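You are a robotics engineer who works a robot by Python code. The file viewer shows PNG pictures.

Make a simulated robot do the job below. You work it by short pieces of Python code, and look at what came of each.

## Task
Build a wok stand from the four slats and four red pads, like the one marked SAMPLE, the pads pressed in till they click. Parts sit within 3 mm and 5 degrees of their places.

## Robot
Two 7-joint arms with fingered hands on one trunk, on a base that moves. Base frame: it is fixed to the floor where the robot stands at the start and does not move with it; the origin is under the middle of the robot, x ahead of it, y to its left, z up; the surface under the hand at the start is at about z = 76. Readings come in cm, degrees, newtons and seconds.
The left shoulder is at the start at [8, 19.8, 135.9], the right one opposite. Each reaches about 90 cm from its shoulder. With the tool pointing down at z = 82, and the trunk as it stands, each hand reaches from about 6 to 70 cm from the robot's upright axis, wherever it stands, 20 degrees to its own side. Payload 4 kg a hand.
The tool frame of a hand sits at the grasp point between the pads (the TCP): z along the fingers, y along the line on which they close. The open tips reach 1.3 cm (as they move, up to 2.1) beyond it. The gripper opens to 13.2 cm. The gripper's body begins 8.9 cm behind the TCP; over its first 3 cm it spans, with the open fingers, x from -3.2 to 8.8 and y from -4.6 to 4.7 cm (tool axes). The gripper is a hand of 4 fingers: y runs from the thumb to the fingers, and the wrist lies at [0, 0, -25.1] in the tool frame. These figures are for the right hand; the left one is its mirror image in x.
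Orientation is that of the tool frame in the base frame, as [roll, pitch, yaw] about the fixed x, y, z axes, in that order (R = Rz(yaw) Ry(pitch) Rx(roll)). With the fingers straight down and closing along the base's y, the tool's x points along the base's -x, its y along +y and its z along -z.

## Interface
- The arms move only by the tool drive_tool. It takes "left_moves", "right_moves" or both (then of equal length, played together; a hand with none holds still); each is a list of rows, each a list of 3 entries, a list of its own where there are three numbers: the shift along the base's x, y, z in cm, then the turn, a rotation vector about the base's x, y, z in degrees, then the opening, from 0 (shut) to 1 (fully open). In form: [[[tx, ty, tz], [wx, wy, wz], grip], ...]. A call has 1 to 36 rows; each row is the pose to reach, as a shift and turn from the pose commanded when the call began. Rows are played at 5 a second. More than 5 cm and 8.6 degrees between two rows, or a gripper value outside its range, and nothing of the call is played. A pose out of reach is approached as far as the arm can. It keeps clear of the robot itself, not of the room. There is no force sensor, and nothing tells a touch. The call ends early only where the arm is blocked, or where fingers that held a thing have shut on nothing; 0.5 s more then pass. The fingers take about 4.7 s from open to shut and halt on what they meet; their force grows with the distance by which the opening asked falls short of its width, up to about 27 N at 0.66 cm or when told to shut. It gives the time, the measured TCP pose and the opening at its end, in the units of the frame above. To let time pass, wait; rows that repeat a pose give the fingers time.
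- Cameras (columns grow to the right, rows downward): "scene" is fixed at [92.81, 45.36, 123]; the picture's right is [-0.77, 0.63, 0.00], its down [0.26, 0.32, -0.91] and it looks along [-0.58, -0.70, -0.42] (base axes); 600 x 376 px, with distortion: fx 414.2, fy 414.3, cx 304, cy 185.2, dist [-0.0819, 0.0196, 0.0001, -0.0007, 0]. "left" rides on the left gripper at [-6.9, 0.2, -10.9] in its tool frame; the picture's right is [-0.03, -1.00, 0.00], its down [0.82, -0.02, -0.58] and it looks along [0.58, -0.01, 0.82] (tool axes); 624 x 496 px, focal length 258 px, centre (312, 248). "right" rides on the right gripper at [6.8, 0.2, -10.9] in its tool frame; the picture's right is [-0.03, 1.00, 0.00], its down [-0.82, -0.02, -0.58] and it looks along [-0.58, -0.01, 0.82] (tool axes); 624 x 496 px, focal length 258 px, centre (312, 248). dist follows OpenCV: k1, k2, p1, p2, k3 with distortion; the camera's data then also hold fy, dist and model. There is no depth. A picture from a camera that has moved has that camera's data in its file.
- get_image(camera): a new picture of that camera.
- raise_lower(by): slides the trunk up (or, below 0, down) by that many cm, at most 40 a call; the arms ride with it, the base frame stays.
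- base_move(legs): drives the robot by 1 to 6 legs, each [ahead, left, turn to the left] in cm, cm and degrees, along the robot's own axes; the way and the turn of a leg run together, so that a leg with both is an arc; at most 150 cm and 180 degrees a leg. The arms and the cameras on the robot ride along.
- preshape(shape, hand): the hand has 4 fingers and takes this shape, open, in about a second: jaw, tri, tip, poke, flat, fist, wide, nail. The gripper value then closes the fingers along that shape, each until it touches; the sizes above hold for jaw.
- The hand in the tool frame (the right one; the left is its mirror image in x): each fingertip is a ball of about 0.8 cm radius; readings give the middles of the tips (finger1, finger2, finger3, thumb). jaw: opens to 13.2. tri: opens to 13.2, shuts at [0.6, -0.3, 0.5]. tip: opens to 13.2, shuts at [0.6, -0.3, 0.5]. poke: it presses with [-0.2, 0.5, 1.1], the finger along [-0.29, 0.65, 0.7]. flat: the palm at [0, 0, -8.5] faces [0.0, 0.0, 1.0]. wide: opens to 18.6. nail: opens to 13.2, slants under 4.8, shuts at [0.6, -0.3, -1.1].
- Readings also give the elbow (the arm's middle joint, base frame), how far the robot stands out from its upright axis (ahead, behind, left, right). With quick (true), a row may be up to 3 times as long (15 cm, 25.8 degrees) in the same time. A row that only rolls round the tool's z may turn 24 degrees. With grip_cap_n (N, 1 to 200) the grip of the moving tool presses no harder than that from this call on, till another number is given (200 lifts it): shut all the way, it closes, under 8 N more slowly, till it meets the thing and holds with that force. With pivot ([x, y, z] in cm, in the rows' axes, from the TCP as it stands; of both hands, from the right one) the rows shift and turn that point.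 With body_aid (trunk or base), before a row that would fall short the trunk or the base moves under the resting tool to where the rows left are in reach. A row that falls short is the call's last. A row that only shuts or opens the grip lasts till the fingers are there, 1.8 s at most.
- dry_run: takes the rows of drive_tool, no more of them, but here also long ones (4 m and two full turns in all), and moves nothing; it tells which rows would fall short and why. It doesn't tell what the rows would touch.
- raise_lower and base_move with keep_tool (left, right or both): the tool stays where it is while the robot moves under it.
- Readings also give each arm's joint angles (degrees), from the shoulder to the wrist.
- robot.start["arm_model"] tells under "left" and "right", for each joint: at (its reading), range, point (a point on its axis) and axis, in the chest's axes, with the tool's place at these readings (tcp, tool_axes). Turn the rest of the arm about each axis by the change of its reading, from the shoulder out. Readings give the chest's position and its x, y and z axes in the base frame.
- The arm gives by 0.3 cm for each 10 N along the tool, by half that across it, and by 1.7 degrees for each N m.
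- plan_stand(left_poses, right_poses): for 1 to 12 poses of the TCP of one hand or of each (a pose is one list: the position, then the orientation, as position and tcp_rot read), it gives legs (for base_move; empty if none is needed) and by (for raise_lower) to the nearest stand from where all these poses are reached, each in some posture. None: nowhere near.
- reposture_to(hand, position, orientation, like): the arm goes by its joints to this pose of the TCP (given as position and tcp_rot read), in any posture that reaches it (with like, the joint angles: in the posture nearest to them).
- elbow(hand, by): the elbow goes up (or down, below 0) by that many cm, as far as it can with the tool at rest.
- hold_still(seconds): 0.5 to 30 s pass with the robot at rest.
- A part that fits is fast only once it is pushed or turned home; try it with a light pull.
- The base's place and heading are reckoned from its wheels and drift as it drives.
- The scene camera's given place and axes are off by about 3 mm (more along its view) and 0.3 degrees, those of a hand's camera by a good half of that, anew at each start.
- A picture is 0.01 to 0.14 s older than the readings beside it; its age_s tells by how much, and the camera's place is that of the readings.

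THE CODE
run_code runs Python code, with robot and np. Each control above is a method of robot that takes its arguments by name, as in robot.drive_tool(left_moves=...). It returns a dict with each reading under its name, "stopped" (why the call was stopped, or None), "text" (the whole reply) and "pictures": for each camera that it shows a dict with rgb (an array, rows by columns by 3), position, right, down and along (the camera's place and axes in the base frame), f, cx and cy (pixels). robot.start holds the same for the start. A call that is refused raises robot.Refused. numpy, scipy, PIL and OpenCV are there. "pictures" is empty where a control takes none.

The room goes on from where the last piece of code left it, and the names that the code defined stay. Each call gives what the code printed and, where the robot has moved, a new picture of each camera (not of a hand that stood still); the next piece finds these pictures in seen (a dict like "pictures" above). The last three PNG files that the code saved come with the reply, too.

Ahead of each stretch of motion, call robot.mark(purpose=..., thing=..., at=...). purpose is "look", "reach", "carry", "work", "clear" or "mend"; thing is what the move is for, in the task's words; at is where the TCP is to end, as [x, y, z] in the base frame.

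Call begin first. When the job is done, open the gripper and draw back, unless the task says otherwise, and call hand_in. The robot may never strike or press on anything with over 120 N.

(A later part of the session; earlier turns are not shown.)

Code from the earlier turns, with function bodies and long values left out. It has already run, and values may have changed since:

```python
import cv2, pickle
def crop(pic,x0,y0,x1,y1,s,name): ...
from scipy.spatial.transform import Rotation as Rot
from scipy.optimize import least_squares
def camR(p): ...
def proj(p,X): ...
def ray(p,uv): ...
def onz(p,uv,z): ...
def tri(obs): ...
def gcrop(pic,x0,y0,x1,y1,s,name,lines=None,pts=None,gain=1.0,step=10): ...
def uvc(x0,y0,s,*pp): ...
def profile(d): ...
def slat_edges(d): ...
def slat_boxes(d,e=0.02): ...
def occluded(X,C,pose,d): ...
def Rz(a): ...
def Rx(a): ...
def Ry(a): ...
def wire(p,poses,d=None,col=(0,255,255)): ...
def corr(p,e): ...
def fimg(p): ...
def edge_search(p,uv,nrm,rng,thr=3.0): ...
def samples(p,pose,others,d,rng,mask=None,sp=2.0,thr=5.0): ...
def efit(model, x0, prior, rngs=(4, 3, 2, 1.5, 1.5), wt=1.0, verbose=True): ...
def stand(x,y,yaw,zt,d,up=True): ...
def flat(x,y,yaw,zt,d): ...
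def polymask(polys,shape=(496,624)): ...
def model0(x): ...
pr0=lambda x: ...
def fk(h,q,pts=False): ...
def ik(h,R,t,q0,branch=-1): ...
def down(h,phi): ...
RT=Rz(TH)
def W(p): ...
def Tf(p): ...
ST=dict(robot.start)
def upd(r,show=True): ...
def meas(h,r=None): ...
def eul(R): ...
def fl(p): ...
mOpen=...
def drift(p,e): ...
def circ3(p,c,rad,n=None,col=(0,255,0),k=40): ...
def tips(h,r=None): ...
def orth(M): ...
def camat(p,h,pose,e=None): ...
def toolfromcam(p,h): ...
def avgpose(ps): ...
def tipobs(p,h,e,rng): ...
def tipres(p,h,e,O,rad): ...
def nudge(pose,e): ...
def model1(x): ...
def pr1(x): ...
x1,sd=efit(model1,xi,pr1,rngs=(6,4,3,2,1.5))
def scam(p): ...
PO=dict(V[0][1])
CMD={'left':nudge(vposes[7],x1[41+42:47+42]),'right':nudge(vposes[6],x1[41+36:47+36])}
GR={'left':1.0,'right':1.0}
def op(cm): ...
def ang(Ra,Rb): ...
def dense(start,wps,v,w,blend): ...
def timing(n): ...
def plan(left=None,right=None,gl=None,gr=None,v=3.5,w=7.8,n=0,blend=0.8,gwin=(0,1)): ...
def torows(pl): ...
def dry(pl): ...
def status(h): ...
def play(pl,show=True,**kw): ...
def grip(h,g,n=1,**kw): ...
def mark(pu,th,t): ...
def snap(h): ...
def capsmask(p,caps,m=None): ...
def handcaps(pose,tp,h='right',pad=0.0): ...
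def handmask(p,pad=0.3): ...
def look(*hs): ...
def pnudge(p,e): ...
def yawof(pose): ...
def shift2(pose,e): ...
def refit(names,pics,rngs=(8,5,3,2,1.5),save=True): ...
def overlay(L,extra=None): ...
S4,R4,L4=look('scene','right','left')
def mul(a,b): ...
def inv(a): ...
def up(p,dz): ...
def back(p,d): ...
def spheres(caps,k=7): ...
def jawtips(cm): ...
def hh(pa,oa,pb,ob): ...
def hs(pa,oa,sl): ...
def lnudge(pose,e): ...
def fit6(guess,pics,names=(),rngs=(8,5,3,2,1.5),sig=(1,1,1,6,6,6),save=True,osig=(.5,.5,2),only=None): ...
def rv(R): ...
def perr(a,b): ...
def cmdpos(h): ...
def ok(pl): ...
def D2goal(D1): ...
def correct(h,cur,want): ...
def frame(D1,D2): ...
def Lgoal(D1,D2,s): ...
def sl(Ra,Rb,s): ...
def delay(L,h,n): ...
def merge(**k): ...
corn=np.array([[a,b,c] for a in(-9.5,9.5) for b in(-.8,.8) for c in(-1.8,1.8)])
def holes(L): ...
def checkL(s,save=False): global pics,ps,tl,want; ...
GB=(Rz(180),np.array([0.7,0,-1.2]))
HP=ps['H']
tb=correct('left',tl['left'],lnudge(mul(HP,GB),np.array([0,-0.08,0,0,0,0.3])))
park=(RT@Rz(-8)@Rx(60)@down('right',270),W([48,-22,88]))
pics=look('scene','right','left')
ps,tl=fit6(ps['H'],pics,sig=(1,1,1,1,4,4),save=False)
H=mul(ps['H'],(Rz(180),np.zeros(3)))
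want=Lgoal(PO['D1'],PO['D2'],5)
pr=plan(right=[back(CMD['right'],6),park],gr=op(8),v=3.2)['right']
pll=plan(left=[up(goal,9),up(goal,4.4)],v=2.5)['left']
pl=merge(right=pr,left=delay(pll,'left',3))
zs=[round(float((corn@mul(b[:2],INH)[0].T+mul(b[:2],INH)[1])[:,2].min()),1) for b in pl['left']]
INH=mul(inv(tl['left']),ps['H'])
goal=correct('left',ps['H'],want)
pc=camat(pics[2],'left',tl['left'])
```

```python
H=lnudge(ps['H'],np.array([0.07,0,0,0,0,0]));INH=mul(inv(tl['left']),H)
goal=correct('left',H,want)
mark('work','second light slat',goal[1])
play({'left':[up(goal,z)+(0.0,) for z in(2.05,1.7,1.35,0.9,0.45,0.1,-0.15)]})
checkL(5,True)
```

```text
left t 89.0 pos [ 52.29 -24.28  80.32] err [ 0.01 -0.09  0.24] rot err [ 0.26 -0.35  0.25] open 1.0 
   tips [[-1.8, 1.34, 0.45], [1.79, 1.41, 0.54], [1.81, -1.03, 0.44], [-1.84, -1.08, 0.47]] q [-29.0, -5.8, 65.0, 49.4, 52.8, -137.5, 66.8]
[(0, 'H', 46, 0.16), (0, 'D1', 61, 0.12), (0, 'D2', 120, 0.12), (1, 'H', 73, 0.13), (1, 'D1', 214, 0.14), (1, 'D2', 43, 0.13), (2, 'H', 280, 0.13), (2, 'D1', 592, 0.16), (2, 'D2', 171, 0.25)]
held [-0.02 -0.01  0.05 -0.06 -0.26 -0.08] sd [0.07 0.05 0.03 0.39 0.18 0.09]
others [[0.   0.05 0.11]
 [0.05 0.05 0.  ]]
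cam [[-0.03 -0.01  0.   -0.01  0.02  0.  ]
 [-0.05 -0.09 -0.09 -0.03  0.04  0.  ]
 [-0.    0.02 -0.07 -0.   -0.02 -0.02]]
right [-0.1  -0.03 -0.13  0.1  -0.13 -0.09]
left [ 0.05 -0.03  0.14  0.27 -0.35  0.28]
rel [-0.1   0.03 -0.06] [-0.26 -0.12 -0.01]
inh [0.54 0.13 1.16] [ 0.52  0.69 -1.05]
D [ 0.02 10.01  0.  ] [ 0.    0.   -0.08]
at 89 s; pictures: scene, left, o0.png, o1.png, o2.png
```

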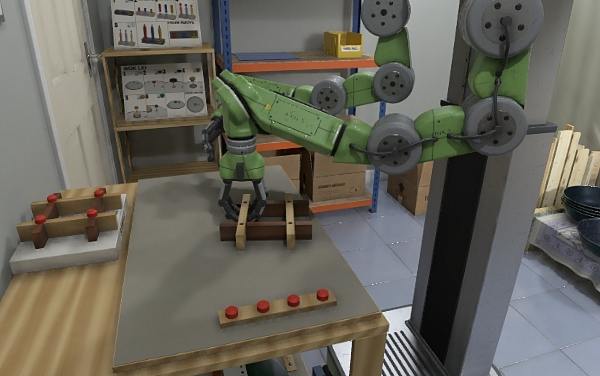

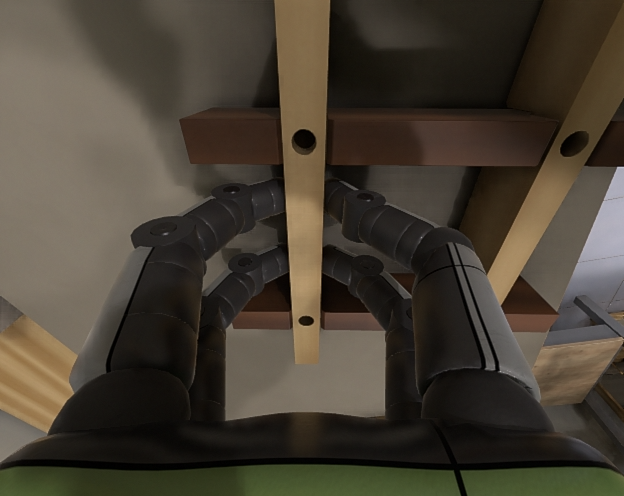

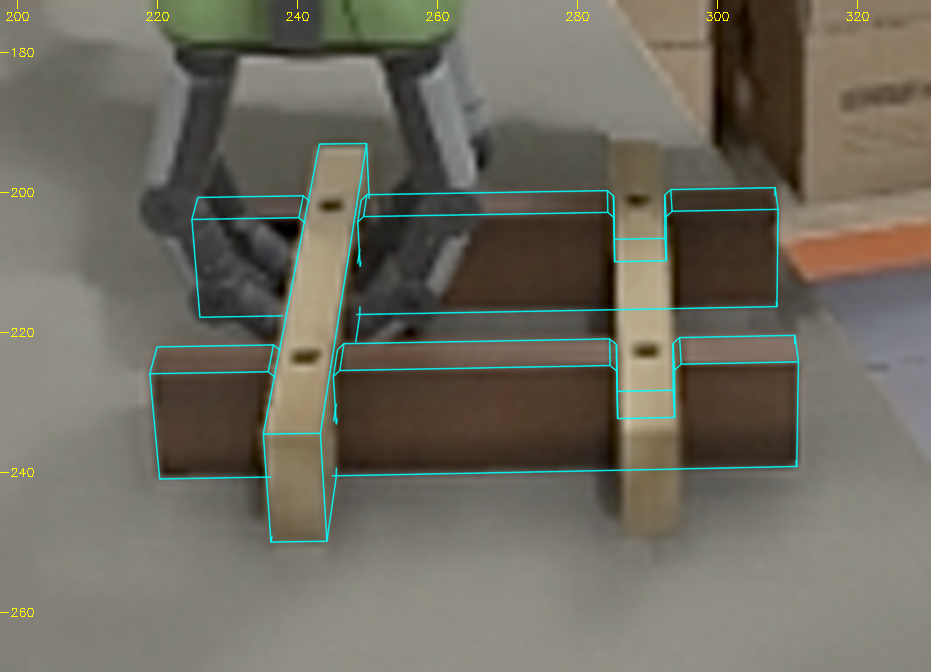

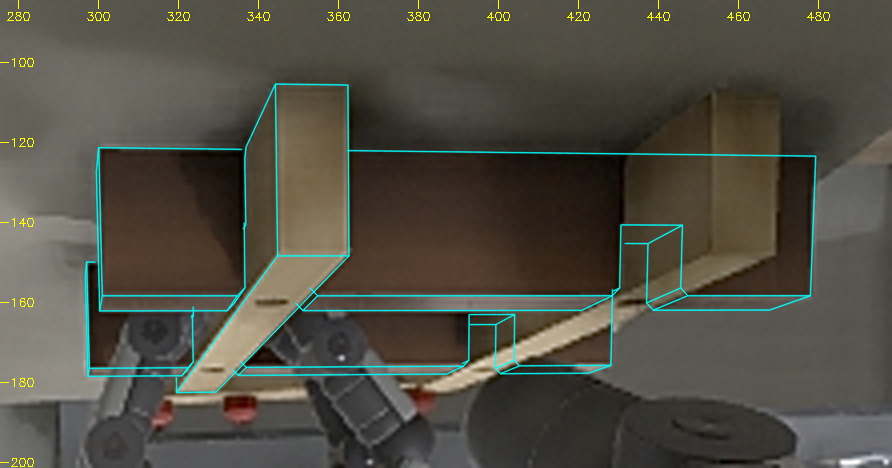

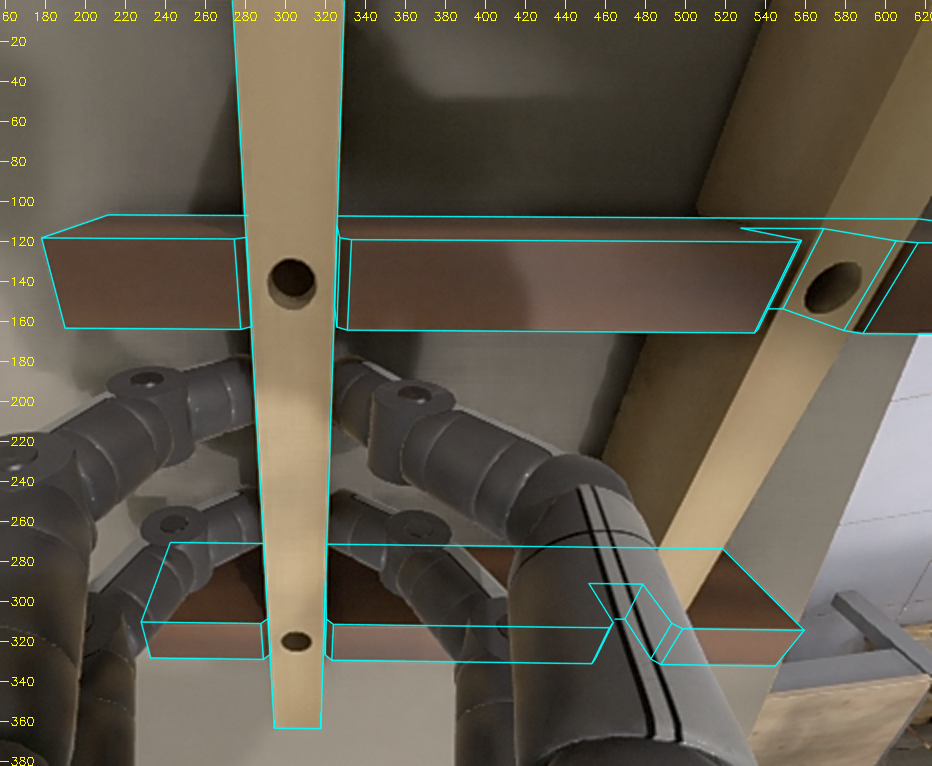

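```python
PO.update(D1=ps['D1'],D2=ps['D2'],L2=want,L1=Lgoal(ps['D1'],ps['D2'],-5))
d_,VV=model1(x1)
TT=np.linspace(0,2*np.pi,73)[:-1];CS=np.c_[np.cos(TT),np.sin(TT),0*TT]
def padrings(c,g,R=np.eye(3)):
    # c: centre of the head's underside; g: r,h1,r2,h
    return [c+(CS*r+[0,0,z])@R.T for r,z in((g[0],0),(g[0],g[1]),(g[2],g[3]))]
def support(p,c,g,N,R=np.eye(3)):
    uv=proj(p,np.concatenate(padrings(c,g,R)));s=uv@N.T
    return s.max(0),uv[s.argmax(0)]
def padsamples(p,c,g,rng,R=np.eye(3),mask=None):
    uv=proj(p,np.concatenate(padrings(c,g,R)))
    hl=cv2.convexHull(uv.astype(np.float32))[:,0].astype(float);hl=np.r_[hl,hl[:1]]
    seg=np.diff(hl,axis=0);ln=np.linalg.norm(seg,axis=1);cum=np.r_[0,np.cumsum(ln)]
    s=np.arange(0,cum[-1],1.5);i=np.clip(np.searchsorted(cum,s,'right')-1,0,len(seg)-1)
    q=hl[i]+seg[i]*((s-cum[i])/ln[i])[:,None];N=np.c_[seg[i,1],-seg[i,0]]/ln[i][:,None]
    N*=np.sign(((q-uv.mean(0))*N).sum(1))[:,None]
    h,w=p['rgb'].shape[:2];k=(q[:,0]>4)&(q[:,0]<w-5)&(q[:,1]>4)&(q[:,1]<h-5)
    q,N=q[k],N[k]
    if mask is not None and len(q):
        k=~mask[q[:,1].round().astype(int),q[:,0].round().astype(int)];q,N=q[k],N[k]
    if not len(q): return q,N
    m,okk,gm=edge_search(p,q,N,rng,8)
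    return m[okk],N[okk]
def padwire(p,c,g,R=np.eye(3)):
    out=[]
    for X in padrings(c,g,R):
        uv=proj(p,X);out+=[(uv[i-1],uv[i],(0,255,255)) for i in range(len(uv))]
    return out
pp=onz(VV[0][0],uvc(210,280,11,(238,333),(586,269),(919,204),(1240,141)),79.5);pp[:,2]=78.4
pv=[(VV[0][0],None),(VV[4][0],mOpen),(VV[5][0],mOpen),(VV[6][0],mOpen),(VV[7][0],mOpen),(VV[8][0],mOpen),(L4,L4['mask'])]
x=np.r_[1.0,0.8,0.6,1.1,pp[:,:2].ravel(),78.4,np.zeros(2*len(pv))]
for rng in(4,3,2,1.5):
    SS=[(j,i,)+padsamples(corr(p,np.r_[x[13+2*j:15+2*j],0,0,0,0]),np.r_[x[4+2*i:6+2*i],x[12]],x[:4],rng,mask=m) for j,(p,m) in enumerate(pv) for i in range(4)]
    def f(x):
        return np.concatenate([support(corr(pv[j][0],np.r_[x[13+2*j:15+2*j],0,0,0,0]),np.r_[x[4+2*i:6+2*i],x[12]],x[:4],N)[0]-(m*N).sum(1) for j,i,m,N in SS if len(m)]+[x[13:]/0.07,[(x[2]-0.6)/0.05]])
    s=least_squares(f,x,loss='cauchy',f_scale=0.5);x=s.x
print(x,np.median(np.abs(s.fun)))
PG=x[:4].copy();PADS=[np.r_[x[4+2*i:6+2*i],x[12]] for i in range(4)]
for j,box,n in((5,(420,205,624,255),'a.png'),(4,(370,0,420,150),'b.png'),(6,(525,255,624,305),'c.png')):
    p=corr(pv[j][0],np.r_[x[13+2*j:15+2*j],0,0,0,0])
    gcrop(p,*box,8 if j!=6 else 12,n,lines=sum([padwire(p,c,PG) for c in PADS],[]),gain=1.3)
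```

```text
[ 0.99  0.87  0.59  1.29 69.83  0.12 65.18  1.99 60.53  3.87 55.89  5.74 78.23 -0.05 -0.01  0.63  0.   -0.01  0.04  0.01 -0.01 -0.01  0.    0.
  0.05 -0.05 -0.02] 0.12274588112623519
at 89 s; pictures: a.png, b.png, c.png
```

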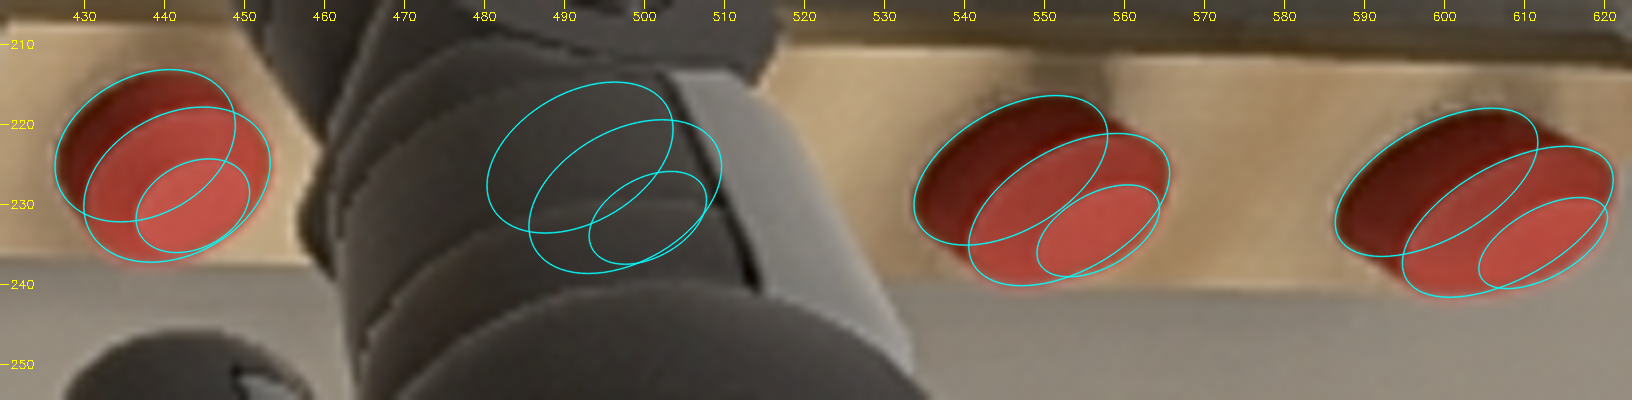

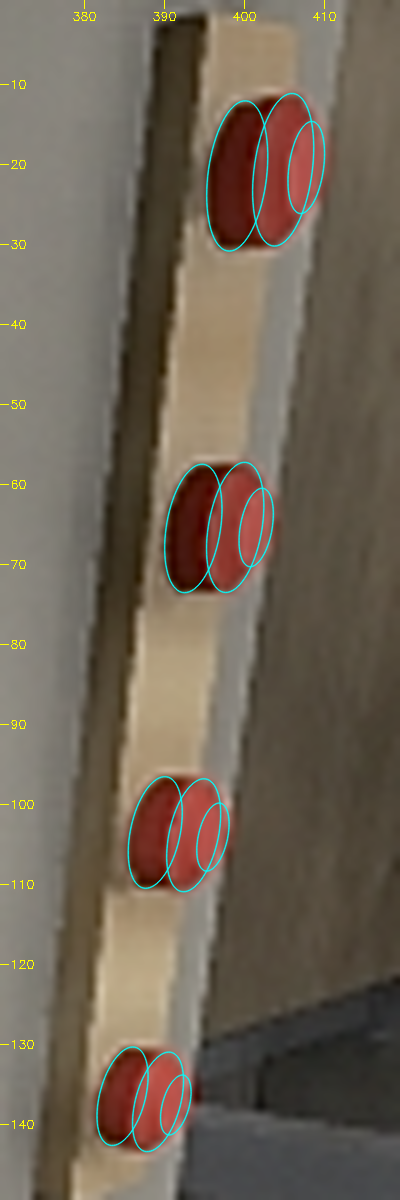

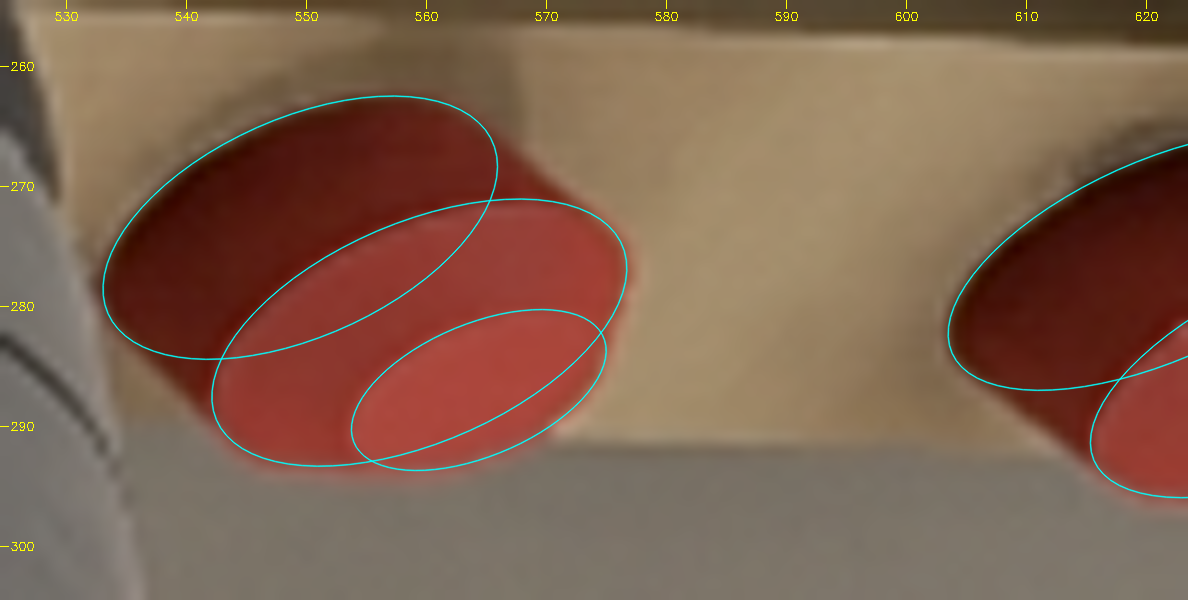

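```python
PG=np.array([1.0,0.89,0.6,1.3])
RP=RT@down('left',235)
tg=(RP,W([50,8,87]))
mark('clear','second light slat',tg[1])
grip('left',op(3.2))
pl=plan(left=[up(CMD['left'],5.5),tg],gl=op(6),v=2.5,blend=0.5,gwin=(.2,1))
if ok(pl):
    play(pl)
    mark('reach','red pad',PADS[0]+[0,0,1.4])
    r=upd(robot.preshape(shape='tri',hand='left'));GR['left']=1.0
    pics=look('scene','right','left')
    res=refit(['L2','L1','D1','D2'],pics,rngs=(4,3,2,1.5))
```

```text
left t 90.2 pos [ 52.22 -24.16  80.17] err [-0.06  0.03  0.09] rot err [ 0.46 -0.25  0.14] open 3.37 
   tips [[-1.78, 2.47, 0.5], [1.81, 2.37, 0.54], [1.78, -2.38, 0.48], [-1.88, -2.37, 0.5]] q [-29.1, -5.9, 64.9, 49.5, 52.7, -137.4, 66.9]
left t 92.5 pos [ 58.51 -15.59  87.06] err [ 0.02 -0.02  0.06] rot err [-0.23 -0.38  0.2 ] open 5.93 
   tips [[-1.78, 3.81, 0.52], [1.77, 3.78, 0.5], [1.81, -3.68, 0.48], [-1.92, -3.83, 0.5]] q [-15.8, -10.1, 78.8, 47.4, 66.3, -155.3, 47.7]
time: 93.4
left_position: [58.5, -15.61, 87.06]
left_tcp_rot: [179.7, -0.4, 32.8]
left_opening: 12.38
left_shape: tri
left_fingertips: [[-1.77, 7.32, 0.53], [1.78, 7.44, 0.51], [1.83, -7.34, 0.46], [-1.88, -7.28, 0.44]]
left_joint angles: [-15.9, -10.1, 78.8, 47.3, 66.2, -155.3, 47.7]
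left_elbow: [35.69, 2.75, 101.92]
right_position: [45.26, -42.46, 87.95]
right_tcp_rot: [179.9, 60.1, -120.5]
right_opening: 7.93
right_shape: jaw
right_fingertips: [[1.71, 4.75, 0.71], [-1.76, 4.81, 0.48], [-1.88, -4.71, 0.63], [1.77, -4.86, 0.47]]
right_joint angles: [32.9, -11.4, 72.4, 37.2, 127.4, -155.7, -118.9]
right_elbow: [16.76, -35.57, 99.94]
trunk travel left (down, up): [-61.9, 22.1]
robot x, y, heading: [9.61, -3.62, -22.6]
stands out: [58.1, 27.5, 28.1, 49.2]
chest position: [9.76, -3.76, 121.39]
chest axes: [[0.9218, -0.3876, -0.0021], [0.3876, 0.9218, 0.0008], [0.0016, -0.0015, 1.0]]
[(0, 'L2', 74, 0.14), (0, 'L1', 88, 0.13), (0, 'D1', 82, 0.11), (0, 'D2', 115, 0.13), (1, 'L2', 124, 0.12), (1, 'L1', 118, 0.12), (1, 'D1', 252, 0.14), (1, 'D2', 111, 0.18), (2, 'L2', 249, 0.13), (2, 'L1', 185, 0.13), (2, 'D2', 430, 0.13)]
shift [[ 0.01  0.   -0.06]
 [-0.02  0.05  0.22]
 [ 0.02  0.06  0.18]
 [-0.    0.08 -0.07]] sd [[0.06 0.07 0.1 ]
 [0.06 0.07 0.12]
 [0.07 0.08 0.3 ]
 [0.06 0.07 0.1 ]] 
cam [[-0.01  0.02  0.01  0.02 -0.01  0.01]
 [ 0.   -0.07 -0.08  0.01 -0.01  0.06]
 [-0.    0.08 -0.12  0.08 -0.03 -0.07]]
at 93 s; pictures: scene, left, o0.png, o1.png, o2.png
```

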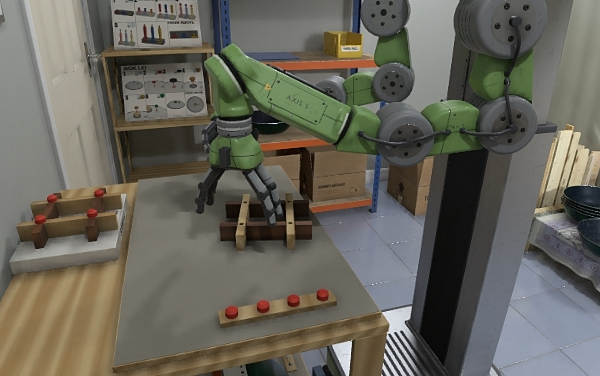

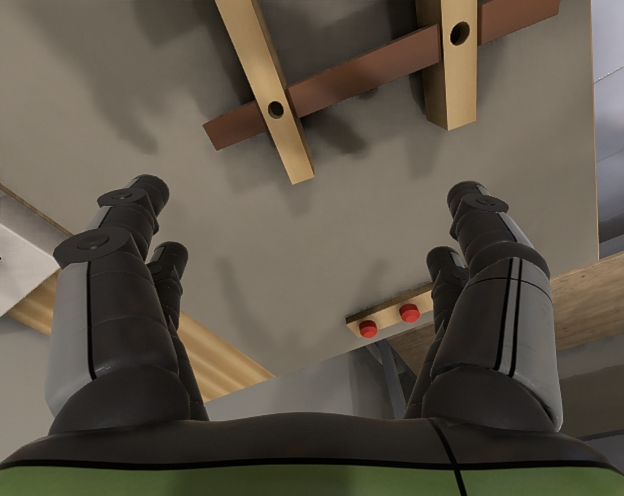

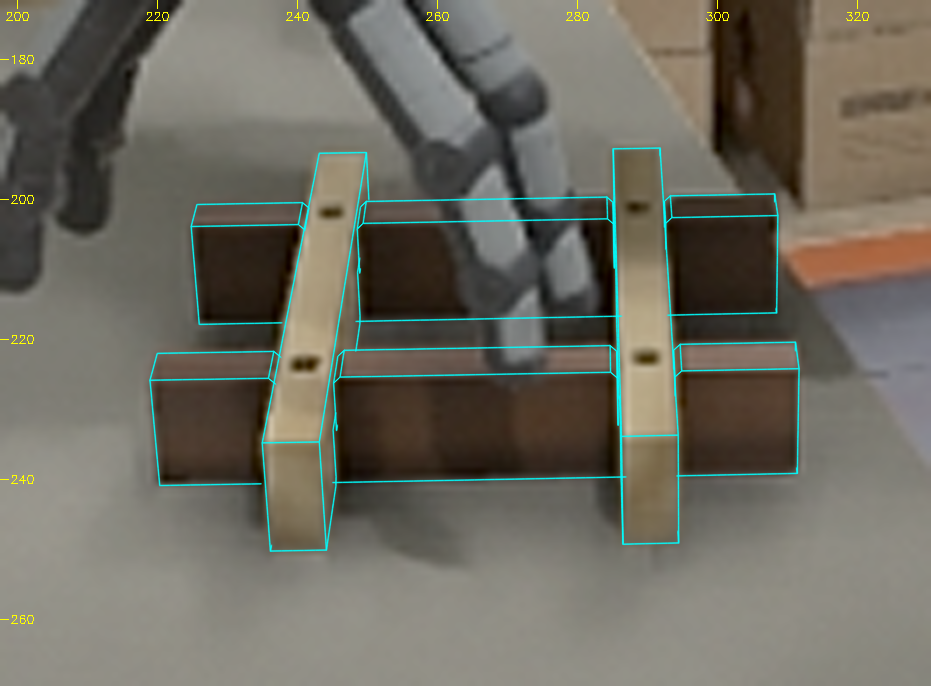

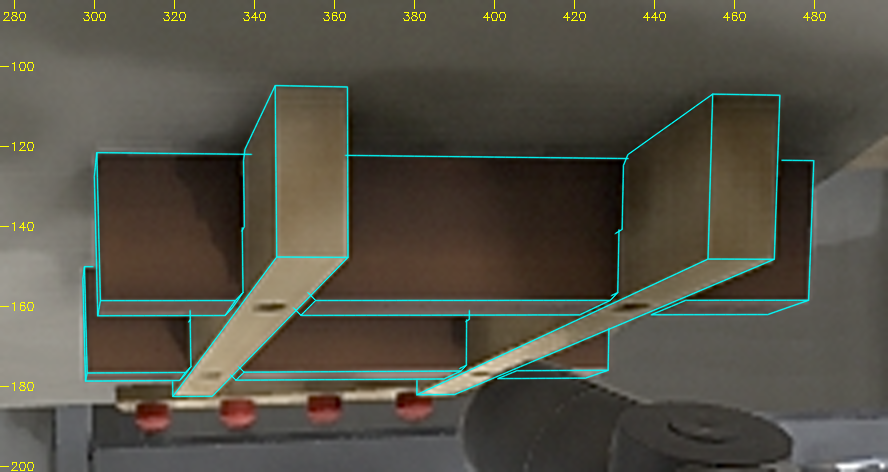

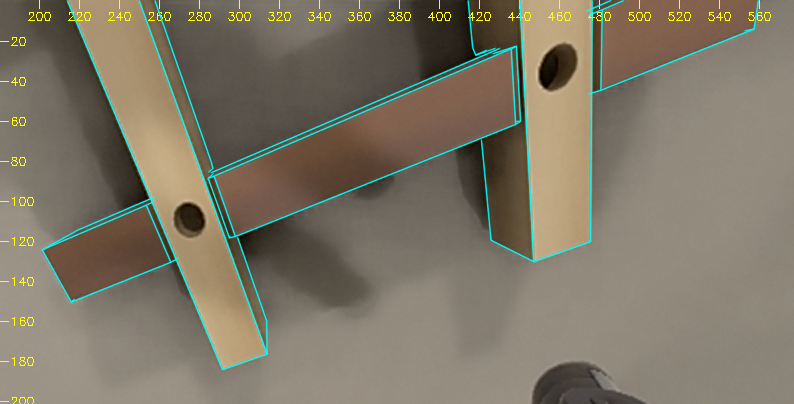

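```python
PO.update(res)
PH=np.array([-0.6,-0.3,1.35])
g=(RP,PADS[0]-RP@PH)
pl=plan(left=[up(g,6.5),up(g,3.0)],gl=0.3,n=16,v=2.5,blend=0.6)
if ok(pl):
    play(pl)
    pics=look('scene','right','left')
    gcrop(pics[0],170,230,300,335,9,'a.png',gain=1.4)
    gcrop(pics[2],200,130,430,310,5,'b.png',gain=1.4,lines=padwire(pics[2],PADS[0],PG),step=20)
```

```text
left t 97.8 pos [70.68  0.23 82.54] err [ 0.19  0.04 -0.04] rot err [ 0.1  -0.53  0.2 ] open 3.9 
   tips [[-1.84, 2.79, 0.56], [1.79, 2.81, 0.61], [1.83, -2.84, 0.62], [-1.87, -2.79, 0.49]] q [8.9, 2.9, 58.0, 51.4, 58.0, -145.6, 14.8]
at 98 s; pictures: scene, left, a.png, b.png
```

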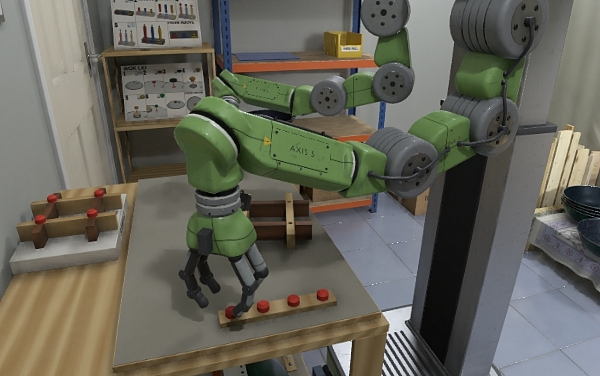

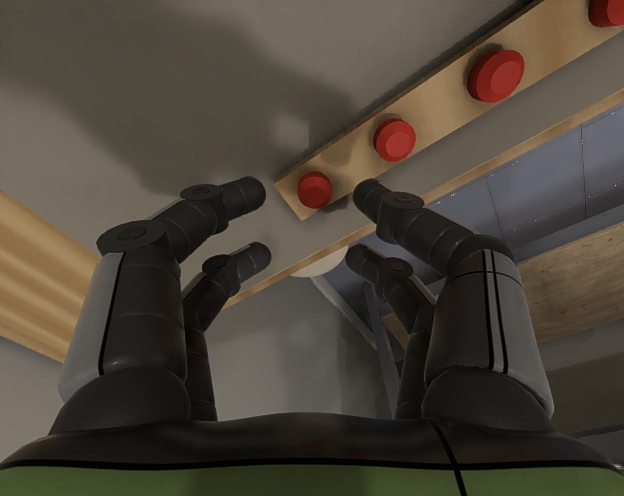

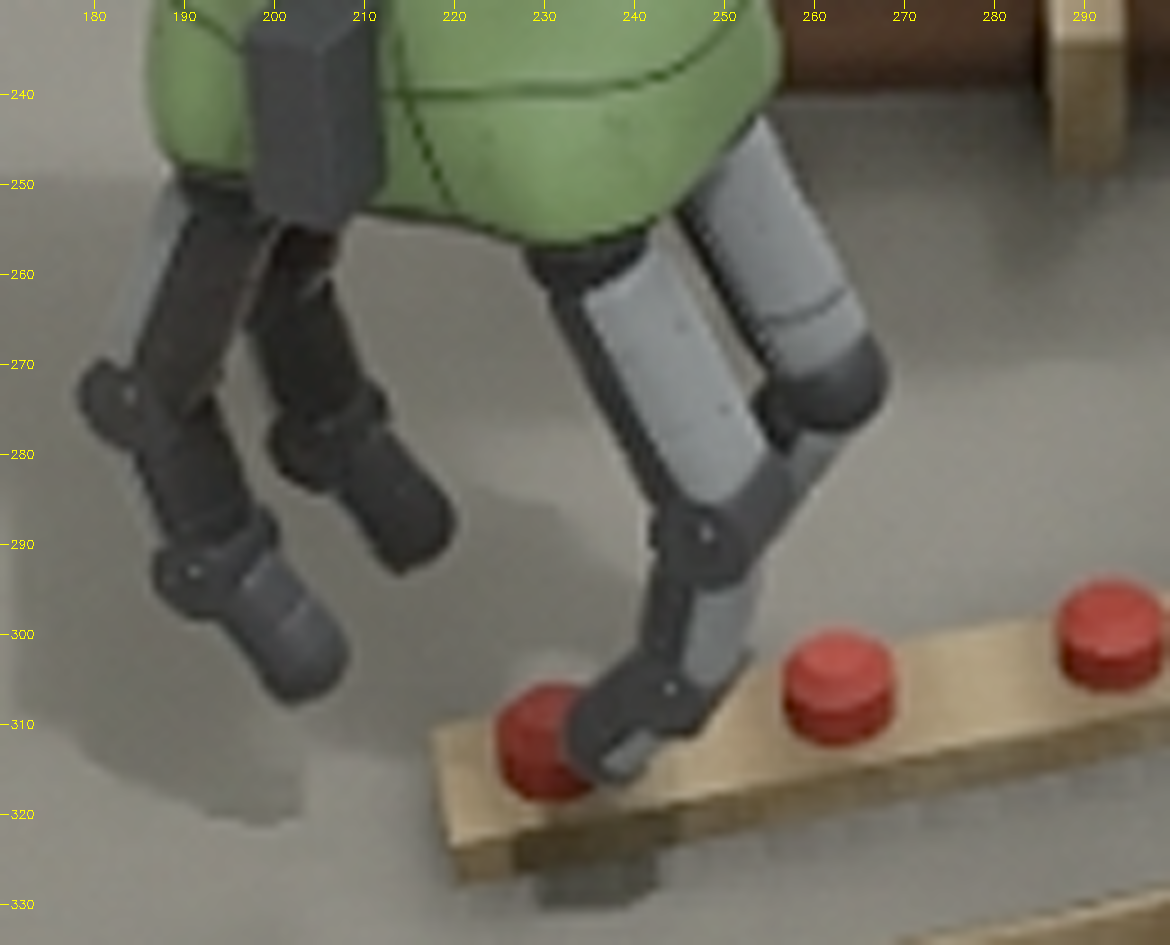

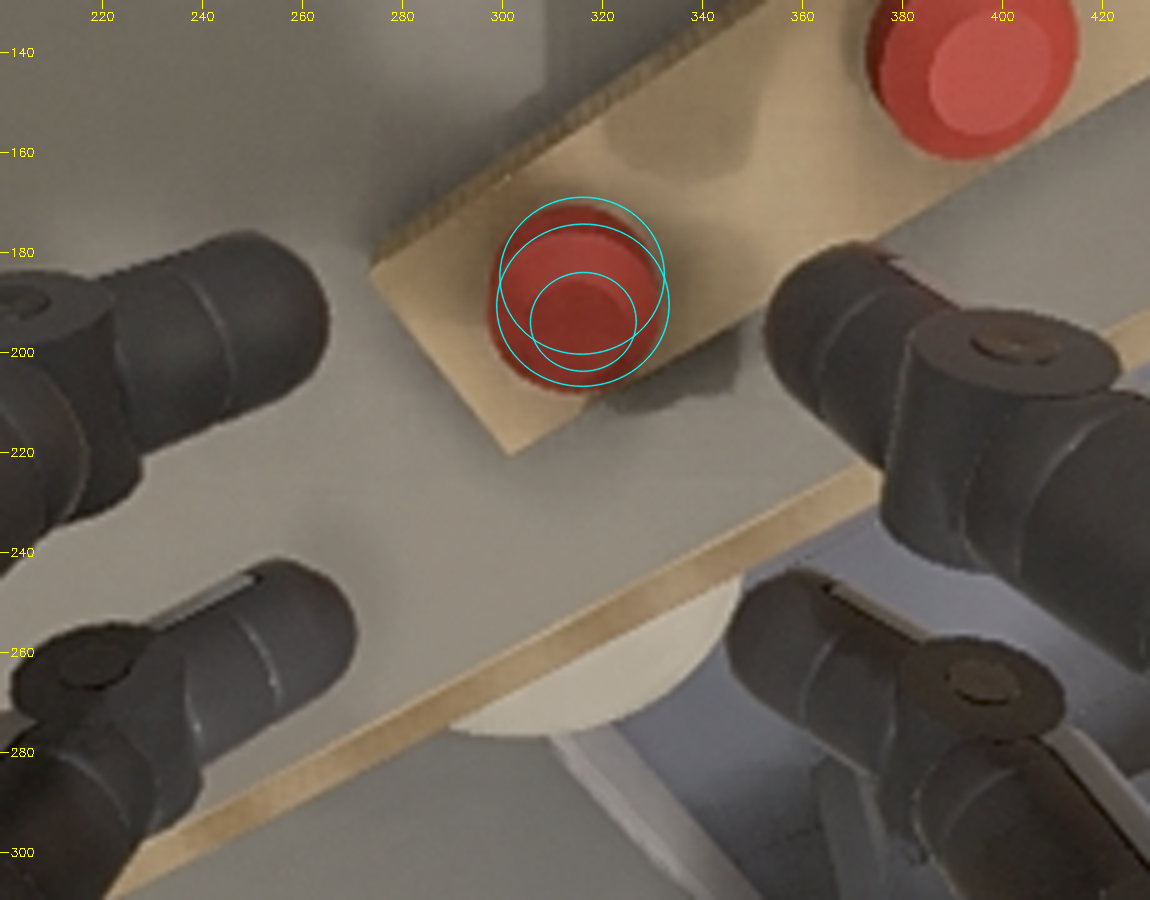

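```python
def padfit(pics,c0,sig=(1,1,1),rngs=(6,3,2,1.5),R=None,tilt=False):
    R=np.eye(3) if R is None else R
    x=np.zeros(5);c0=np.array(c0,float)
    RR=lambda x:Rot.from_rotvec(np.radians([x[3],x[4],0])).as_matrix()@R
    for rng in rngs:
        SS=[(p,)+padsamples(p,c0+x[:3],PG,rng,RR(x),p.get('pmask',p['mask'])) for p in pics]
        f=lambda x:np.concatenate([support(p,c0+x[:3],PG,N,RR(x))[0]-(m*N).sum(1) for p,m,N in SS if len(m)]+[x[:3]/sig*1.0,x[3:]/(5 if tilt else 0.01)])
        def fr(x):
            r=f(x);r[:-5]=np.sign(r[:-5])*.5*np.sqrt(np.log1p((r[:-5]/.5)**2));return r
        s=least_squares(fr,x);x=s.x
    print('pad n',[len(a[1]) for a in SS],'med',round(float(np.median(np.abs(f(x)))),2),'d',x,'sd',np.sqrt(np.diag(np.linalg.inv(s.jac.T@s.jac))))
    return c0+x[:3]
def intool(p,X): return (X-p['tool'][1])@p['tool'][0]
c=padfit([pics[2]],PADS[0],sig=(1,1,.03));print(c,perr(pics[2]['tool'],CMD['left']))
PH=np.array([-1.8,0.08,1.32])
g=correct('left',pics[2]['tool'],(RP,c-RP@PH))
pl=plan(left=[up(g,1.6),g],gl=op(3.3),n=5,blend=0.3)
mark('reach','red pad',g[1]);play(pl)
pics=look('scene','right','left')
c=padfit([pics[2]],c,sig=(1,1,.3));print(intool(pics[2],c),perr(pics[2]['tool'],CMD['left']))
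gcrop(pics[0],190,260,290,340,11,'a.png',gain=1.4)
gcrop(pics[2],230,120,400,290,6,'b.png',gain=1.4,lines=padwire(pics[2],c,PG),step=20)
gcrop(pics[1],285,165,365,225,12,'c.png',gain=1.4)
```

```text
pad n [77] med 0.12 d [ 0.14 -0.04  0.   -0.   -0.  ] sd [0.01 0.01 0.03 0.01 0.01]
[69.97  0.08 78.23] [ 0.2   0.02  0.01  0.15 -0.55  0.16]
left t 99.3 pos [71.29  1.18 79.88] err [0.05 0.08 0.34] rot err [-0.07 -0.58  0.36] open 3.23 
   tips [[-1.81, 2.3, 0.56], [1.8, 2.4, 0.48], [1.81, -2.45, 0.49], [-1.87, -2.26, 0.49]] q [10.5, 5.4, 51.4, 52.2, 54.0, -139.7, 8.8]
pad n [93] med 0.12 d [-0.18  0.05  0.11 -0.   -0.  ] sd [0.02 0.01 0.06 0.01 0.01]
[-1.88  0.08  1.52] [ 0.08  0.12  0.32 -0.11 -0.64  0.36]
at 99 s; pictures: scene, left, a.png, b.png, c.png
```

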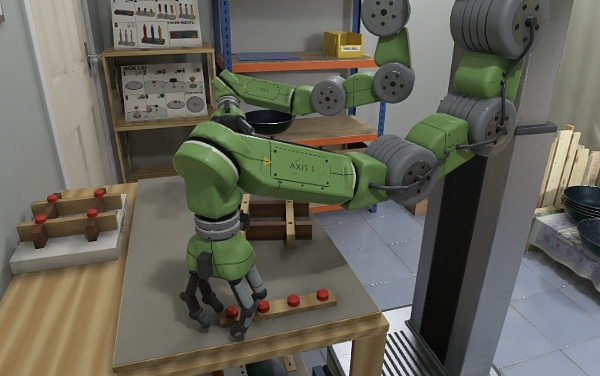

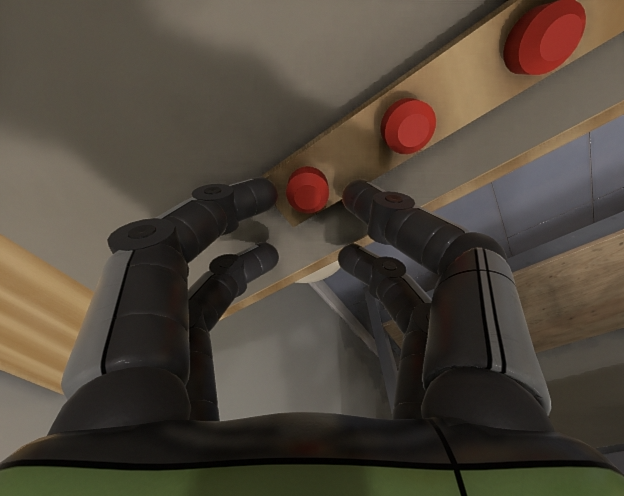

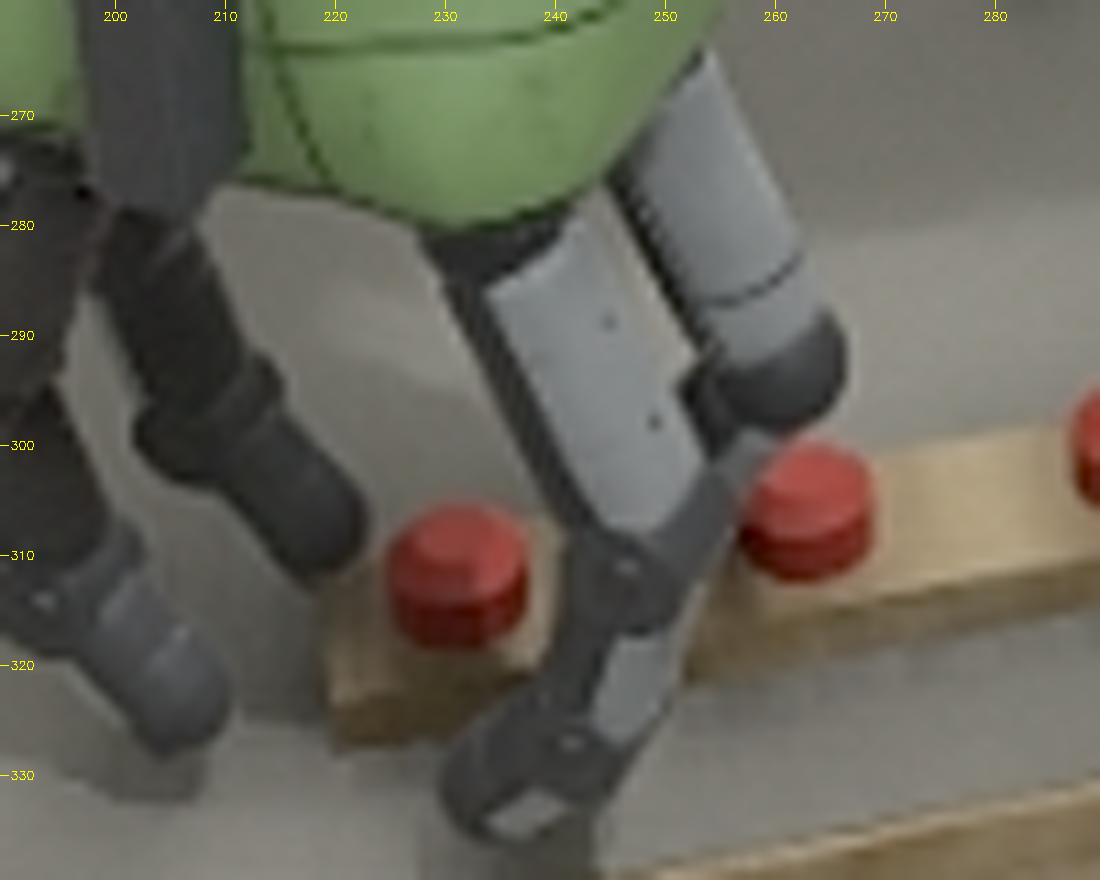

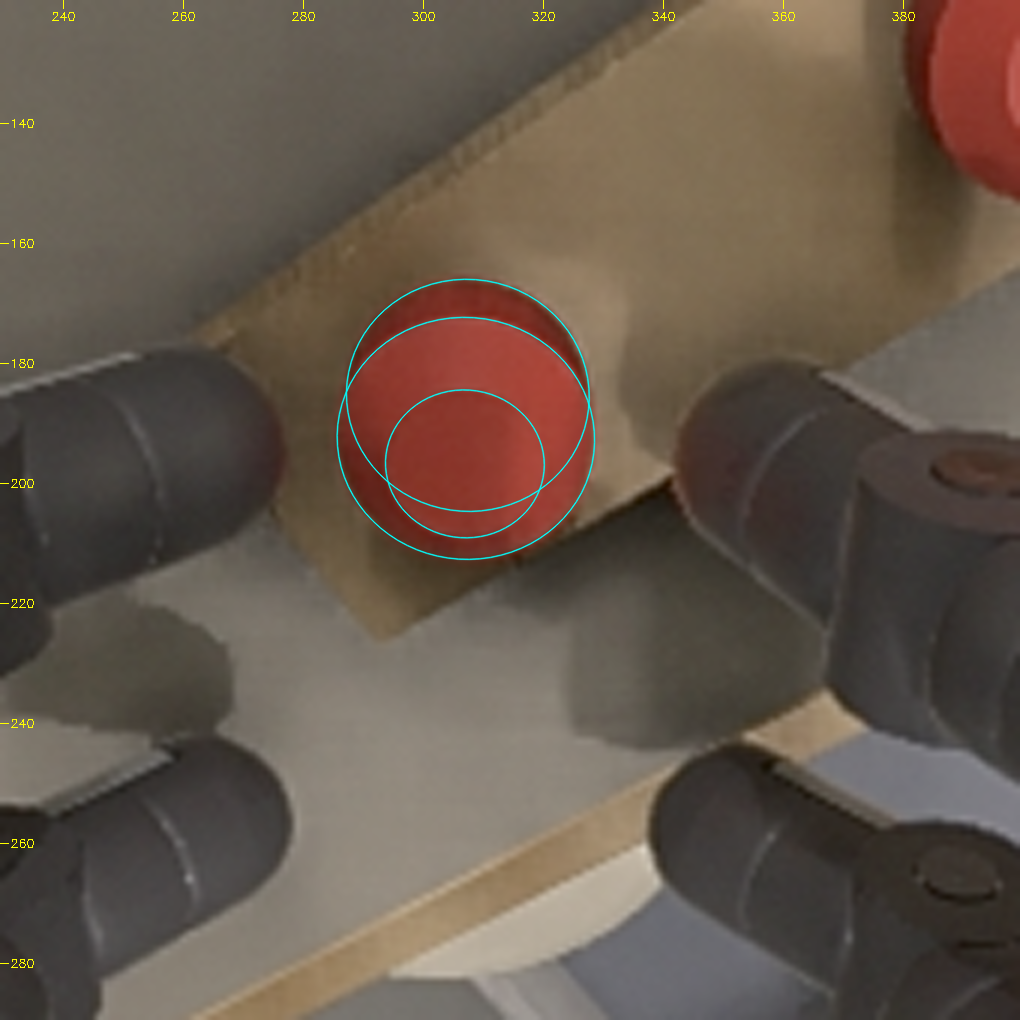

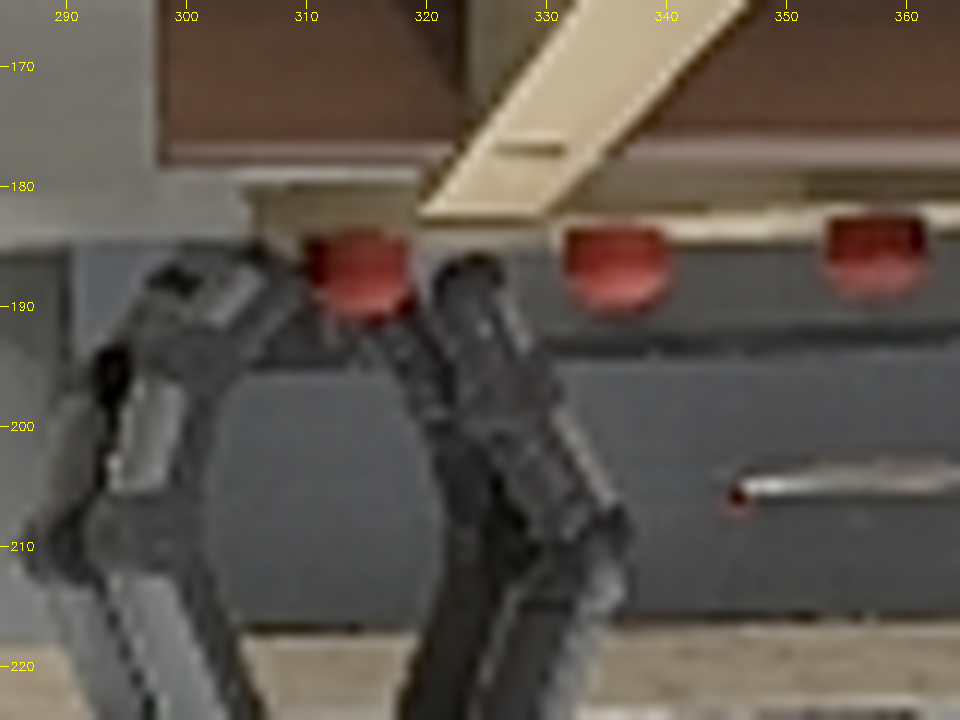

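```python
g=lnudge(CMD['left'],np.array([-0.04,0,0.24,0,0,0]))
play({'left':[g+(op(2.8),)]},False)
grip('left',0.0,grip_cap_n=10)
pics=look('scene','right','left')
def redmask(p):
    im=p['rgb'].astype(float);dark=(im.max(2)<75)&(im[...,0]<1.45*im[...,1]+4)
    return cv2.dilate(dark.astype(np.uint8),np.ones((5,5),np.uint8))>0
def pinchmask(p):
    R,t=p['tool'];C=[(R@q+t,R@(q+[0,np.sign(q[1])*1.5,-1.8])+t,0.92,1.0) for q in p['tips']]
    return capsmask(p,C)
pics[2]['pmask']=pinchmask(pics[2])
c=padfit([pics[2]],c,sig=(1,1,.3));print(intool(pics[2],c),perr(pics[2]['tool'],CMD['left']),ST['chest position'])
gcrop(pics[0],190,260,290,340,9,'a.png',gain=1.4)
gcrop(pics[2],230,140,400,290,6,'b.png',gain=1.4,lines=padwire(pics[2],c,PG),step=20)
```

```text
STOPPED stopped in row 1 (left hand): the held thing left the tool; the commanded pose is now the measured one
time: 100.7
left_position: [71.46, 0.97, 79.97]
left_tcp_rot: [179.8, 0.2, 32.7]
left_opening: 2.71
left_shape: tri
left_fingertips: [[-1.79, 2.38, 0.58], [1.79, 2.16, 0.47], [1.82, -2.27, 0.49], [-1.86, -2.34, 0.61]]
left_joint angles: [10.4, 5.6, 51.6, 51.9, 54.2, -139.8, 9.0]
left_elbow: [41.78, 7.72, 98.49]
right_position: [45.26, -42.44, 88.07]
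right_tcp_rot: [-179.9, 60.0, -120.5]
right_opening: 7.93
right_shape: jaw
right_fingertips: [[1.71, 4.75, 0.71], [-1.76, 4.81, 0.48], [-1.88, -4.71, 0.63], [1.77, -4.86, 0.47]]
right_joint angles: [32.9, -11.4, 72.4, 37.2, 127.4, -155.7, -118.9]
right_elbow: [16.76, -35.57, 99.94]
left joints allow a turn about the tool's z of: [200.0, -180.0]
trunk travel left (down, up): [-62.3, 21.7]
robot x, y, heading: [9.61, -3.63, -22.6]
stands out: [61.8, 27.5, 34.4, 49.2]
chest position: [9.7, -3.91, 121.27]
chest axes: [[0.9218, -0.3877, -0.0019], [0.3877, 0.9218, 0.0006], [0.0015, -0.0013, 1.0]]
stopped in row 1 (left hand): the held thing left the tool; the commanded pose is now the measured one
Traceback (most recent call last):
  File "code45", line 3, in <module>
    play({'left':[g+(op(2.8),)]},False)
    ~~~~^^^^^^^^^^^^^^^^^^^^^^^^^^^^^^^
  File "code16", line 51, in play
    print(r['text']);raise RuntimeError('stopped')
                     ^^^^^^^^^^^^^^^^^^^^^^^^^^^^^
RuntimeError: stopped
at 101 s; pictures: scene, left
```

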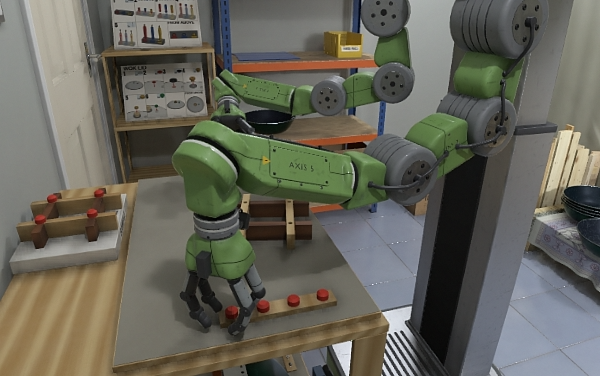

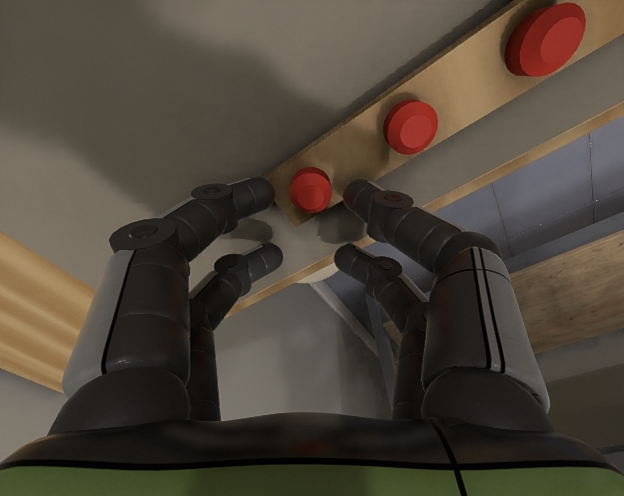

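```python
pics=look('scene','right','left')
CMD['left']=(pics[2]['tool'][0],CMD['left'][1]);GR['left']=op(2.8)
CMD['left']=(CMD['left'][0],cmdpos('left'));print(perr(pics[2]['tool'],CMD['left']),CMD['left'][1])
def pinchmask(p):
    R,t=p['tool'];C=[(R@q+t,R@(q+[0,np.sign(q[1])*1.5,-1.8])+t,0.92,1.0) for q in p['tips']]
    return capsmask(p,C)
for i in range(3):
    c=padfit([pics[2]],PADS[i],sig=(1,1,.5));print(c,intool(pics[2],c))
def tipw(p): return sum([circ3(p,q,0.8) for q in np.array(pics[2]['tips'])@pics[2]['tool'][0].T+pics[2]['tool'][1]],[])
gcrop(pics[0],190,280,270,340,14,'a.png',gain=1.6,lines=tipw(pics[0])+padwire(pics[0],PADS[0],PG))
gcrop(pics[1],285,170,345,205,20,'c.png',gain=1.8,lines=tipw(pics[1])+padwire(pics[1],PADS[0],PG)+padwire(pics[1],PADS[1],PG))
gcrop(pics[2],230,140,400,290,6,'b.png',gain=1.6,lines=tipw(pics[2]),step=20)
```

```text
[ 0.09 -0.03  0.32  0.    0.    0.  ] [71.32  1.05 79.64]
pad n [88] med 0.12 d [ 0.01 -0.04  0.1  -0.   -0.  ] sd [0.02 0.02 0.06 0.01 0.01]
[69.83  0.08 78.33] [-1.82 -0.07  1.64]
pad n [113] med 0.12 d [-0.01 -0.02  0.09 -0.   -0.  ] sd [0.01 0.02 0.04 0.01 0.01]
[65.17  1.96 78.32] [-4.73 -4.17  1.64]
pad n [141] med 0.13 d [-0.01 -0.04  0.13 -0.    0.  ] sd [0.01 0.02 0.03 0.01 0.01]
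[60.52  3.83 78.36] [-7.63 -8.26  1.59]
at 101 s; pictures: scene, a.png, c.png, b.png
```

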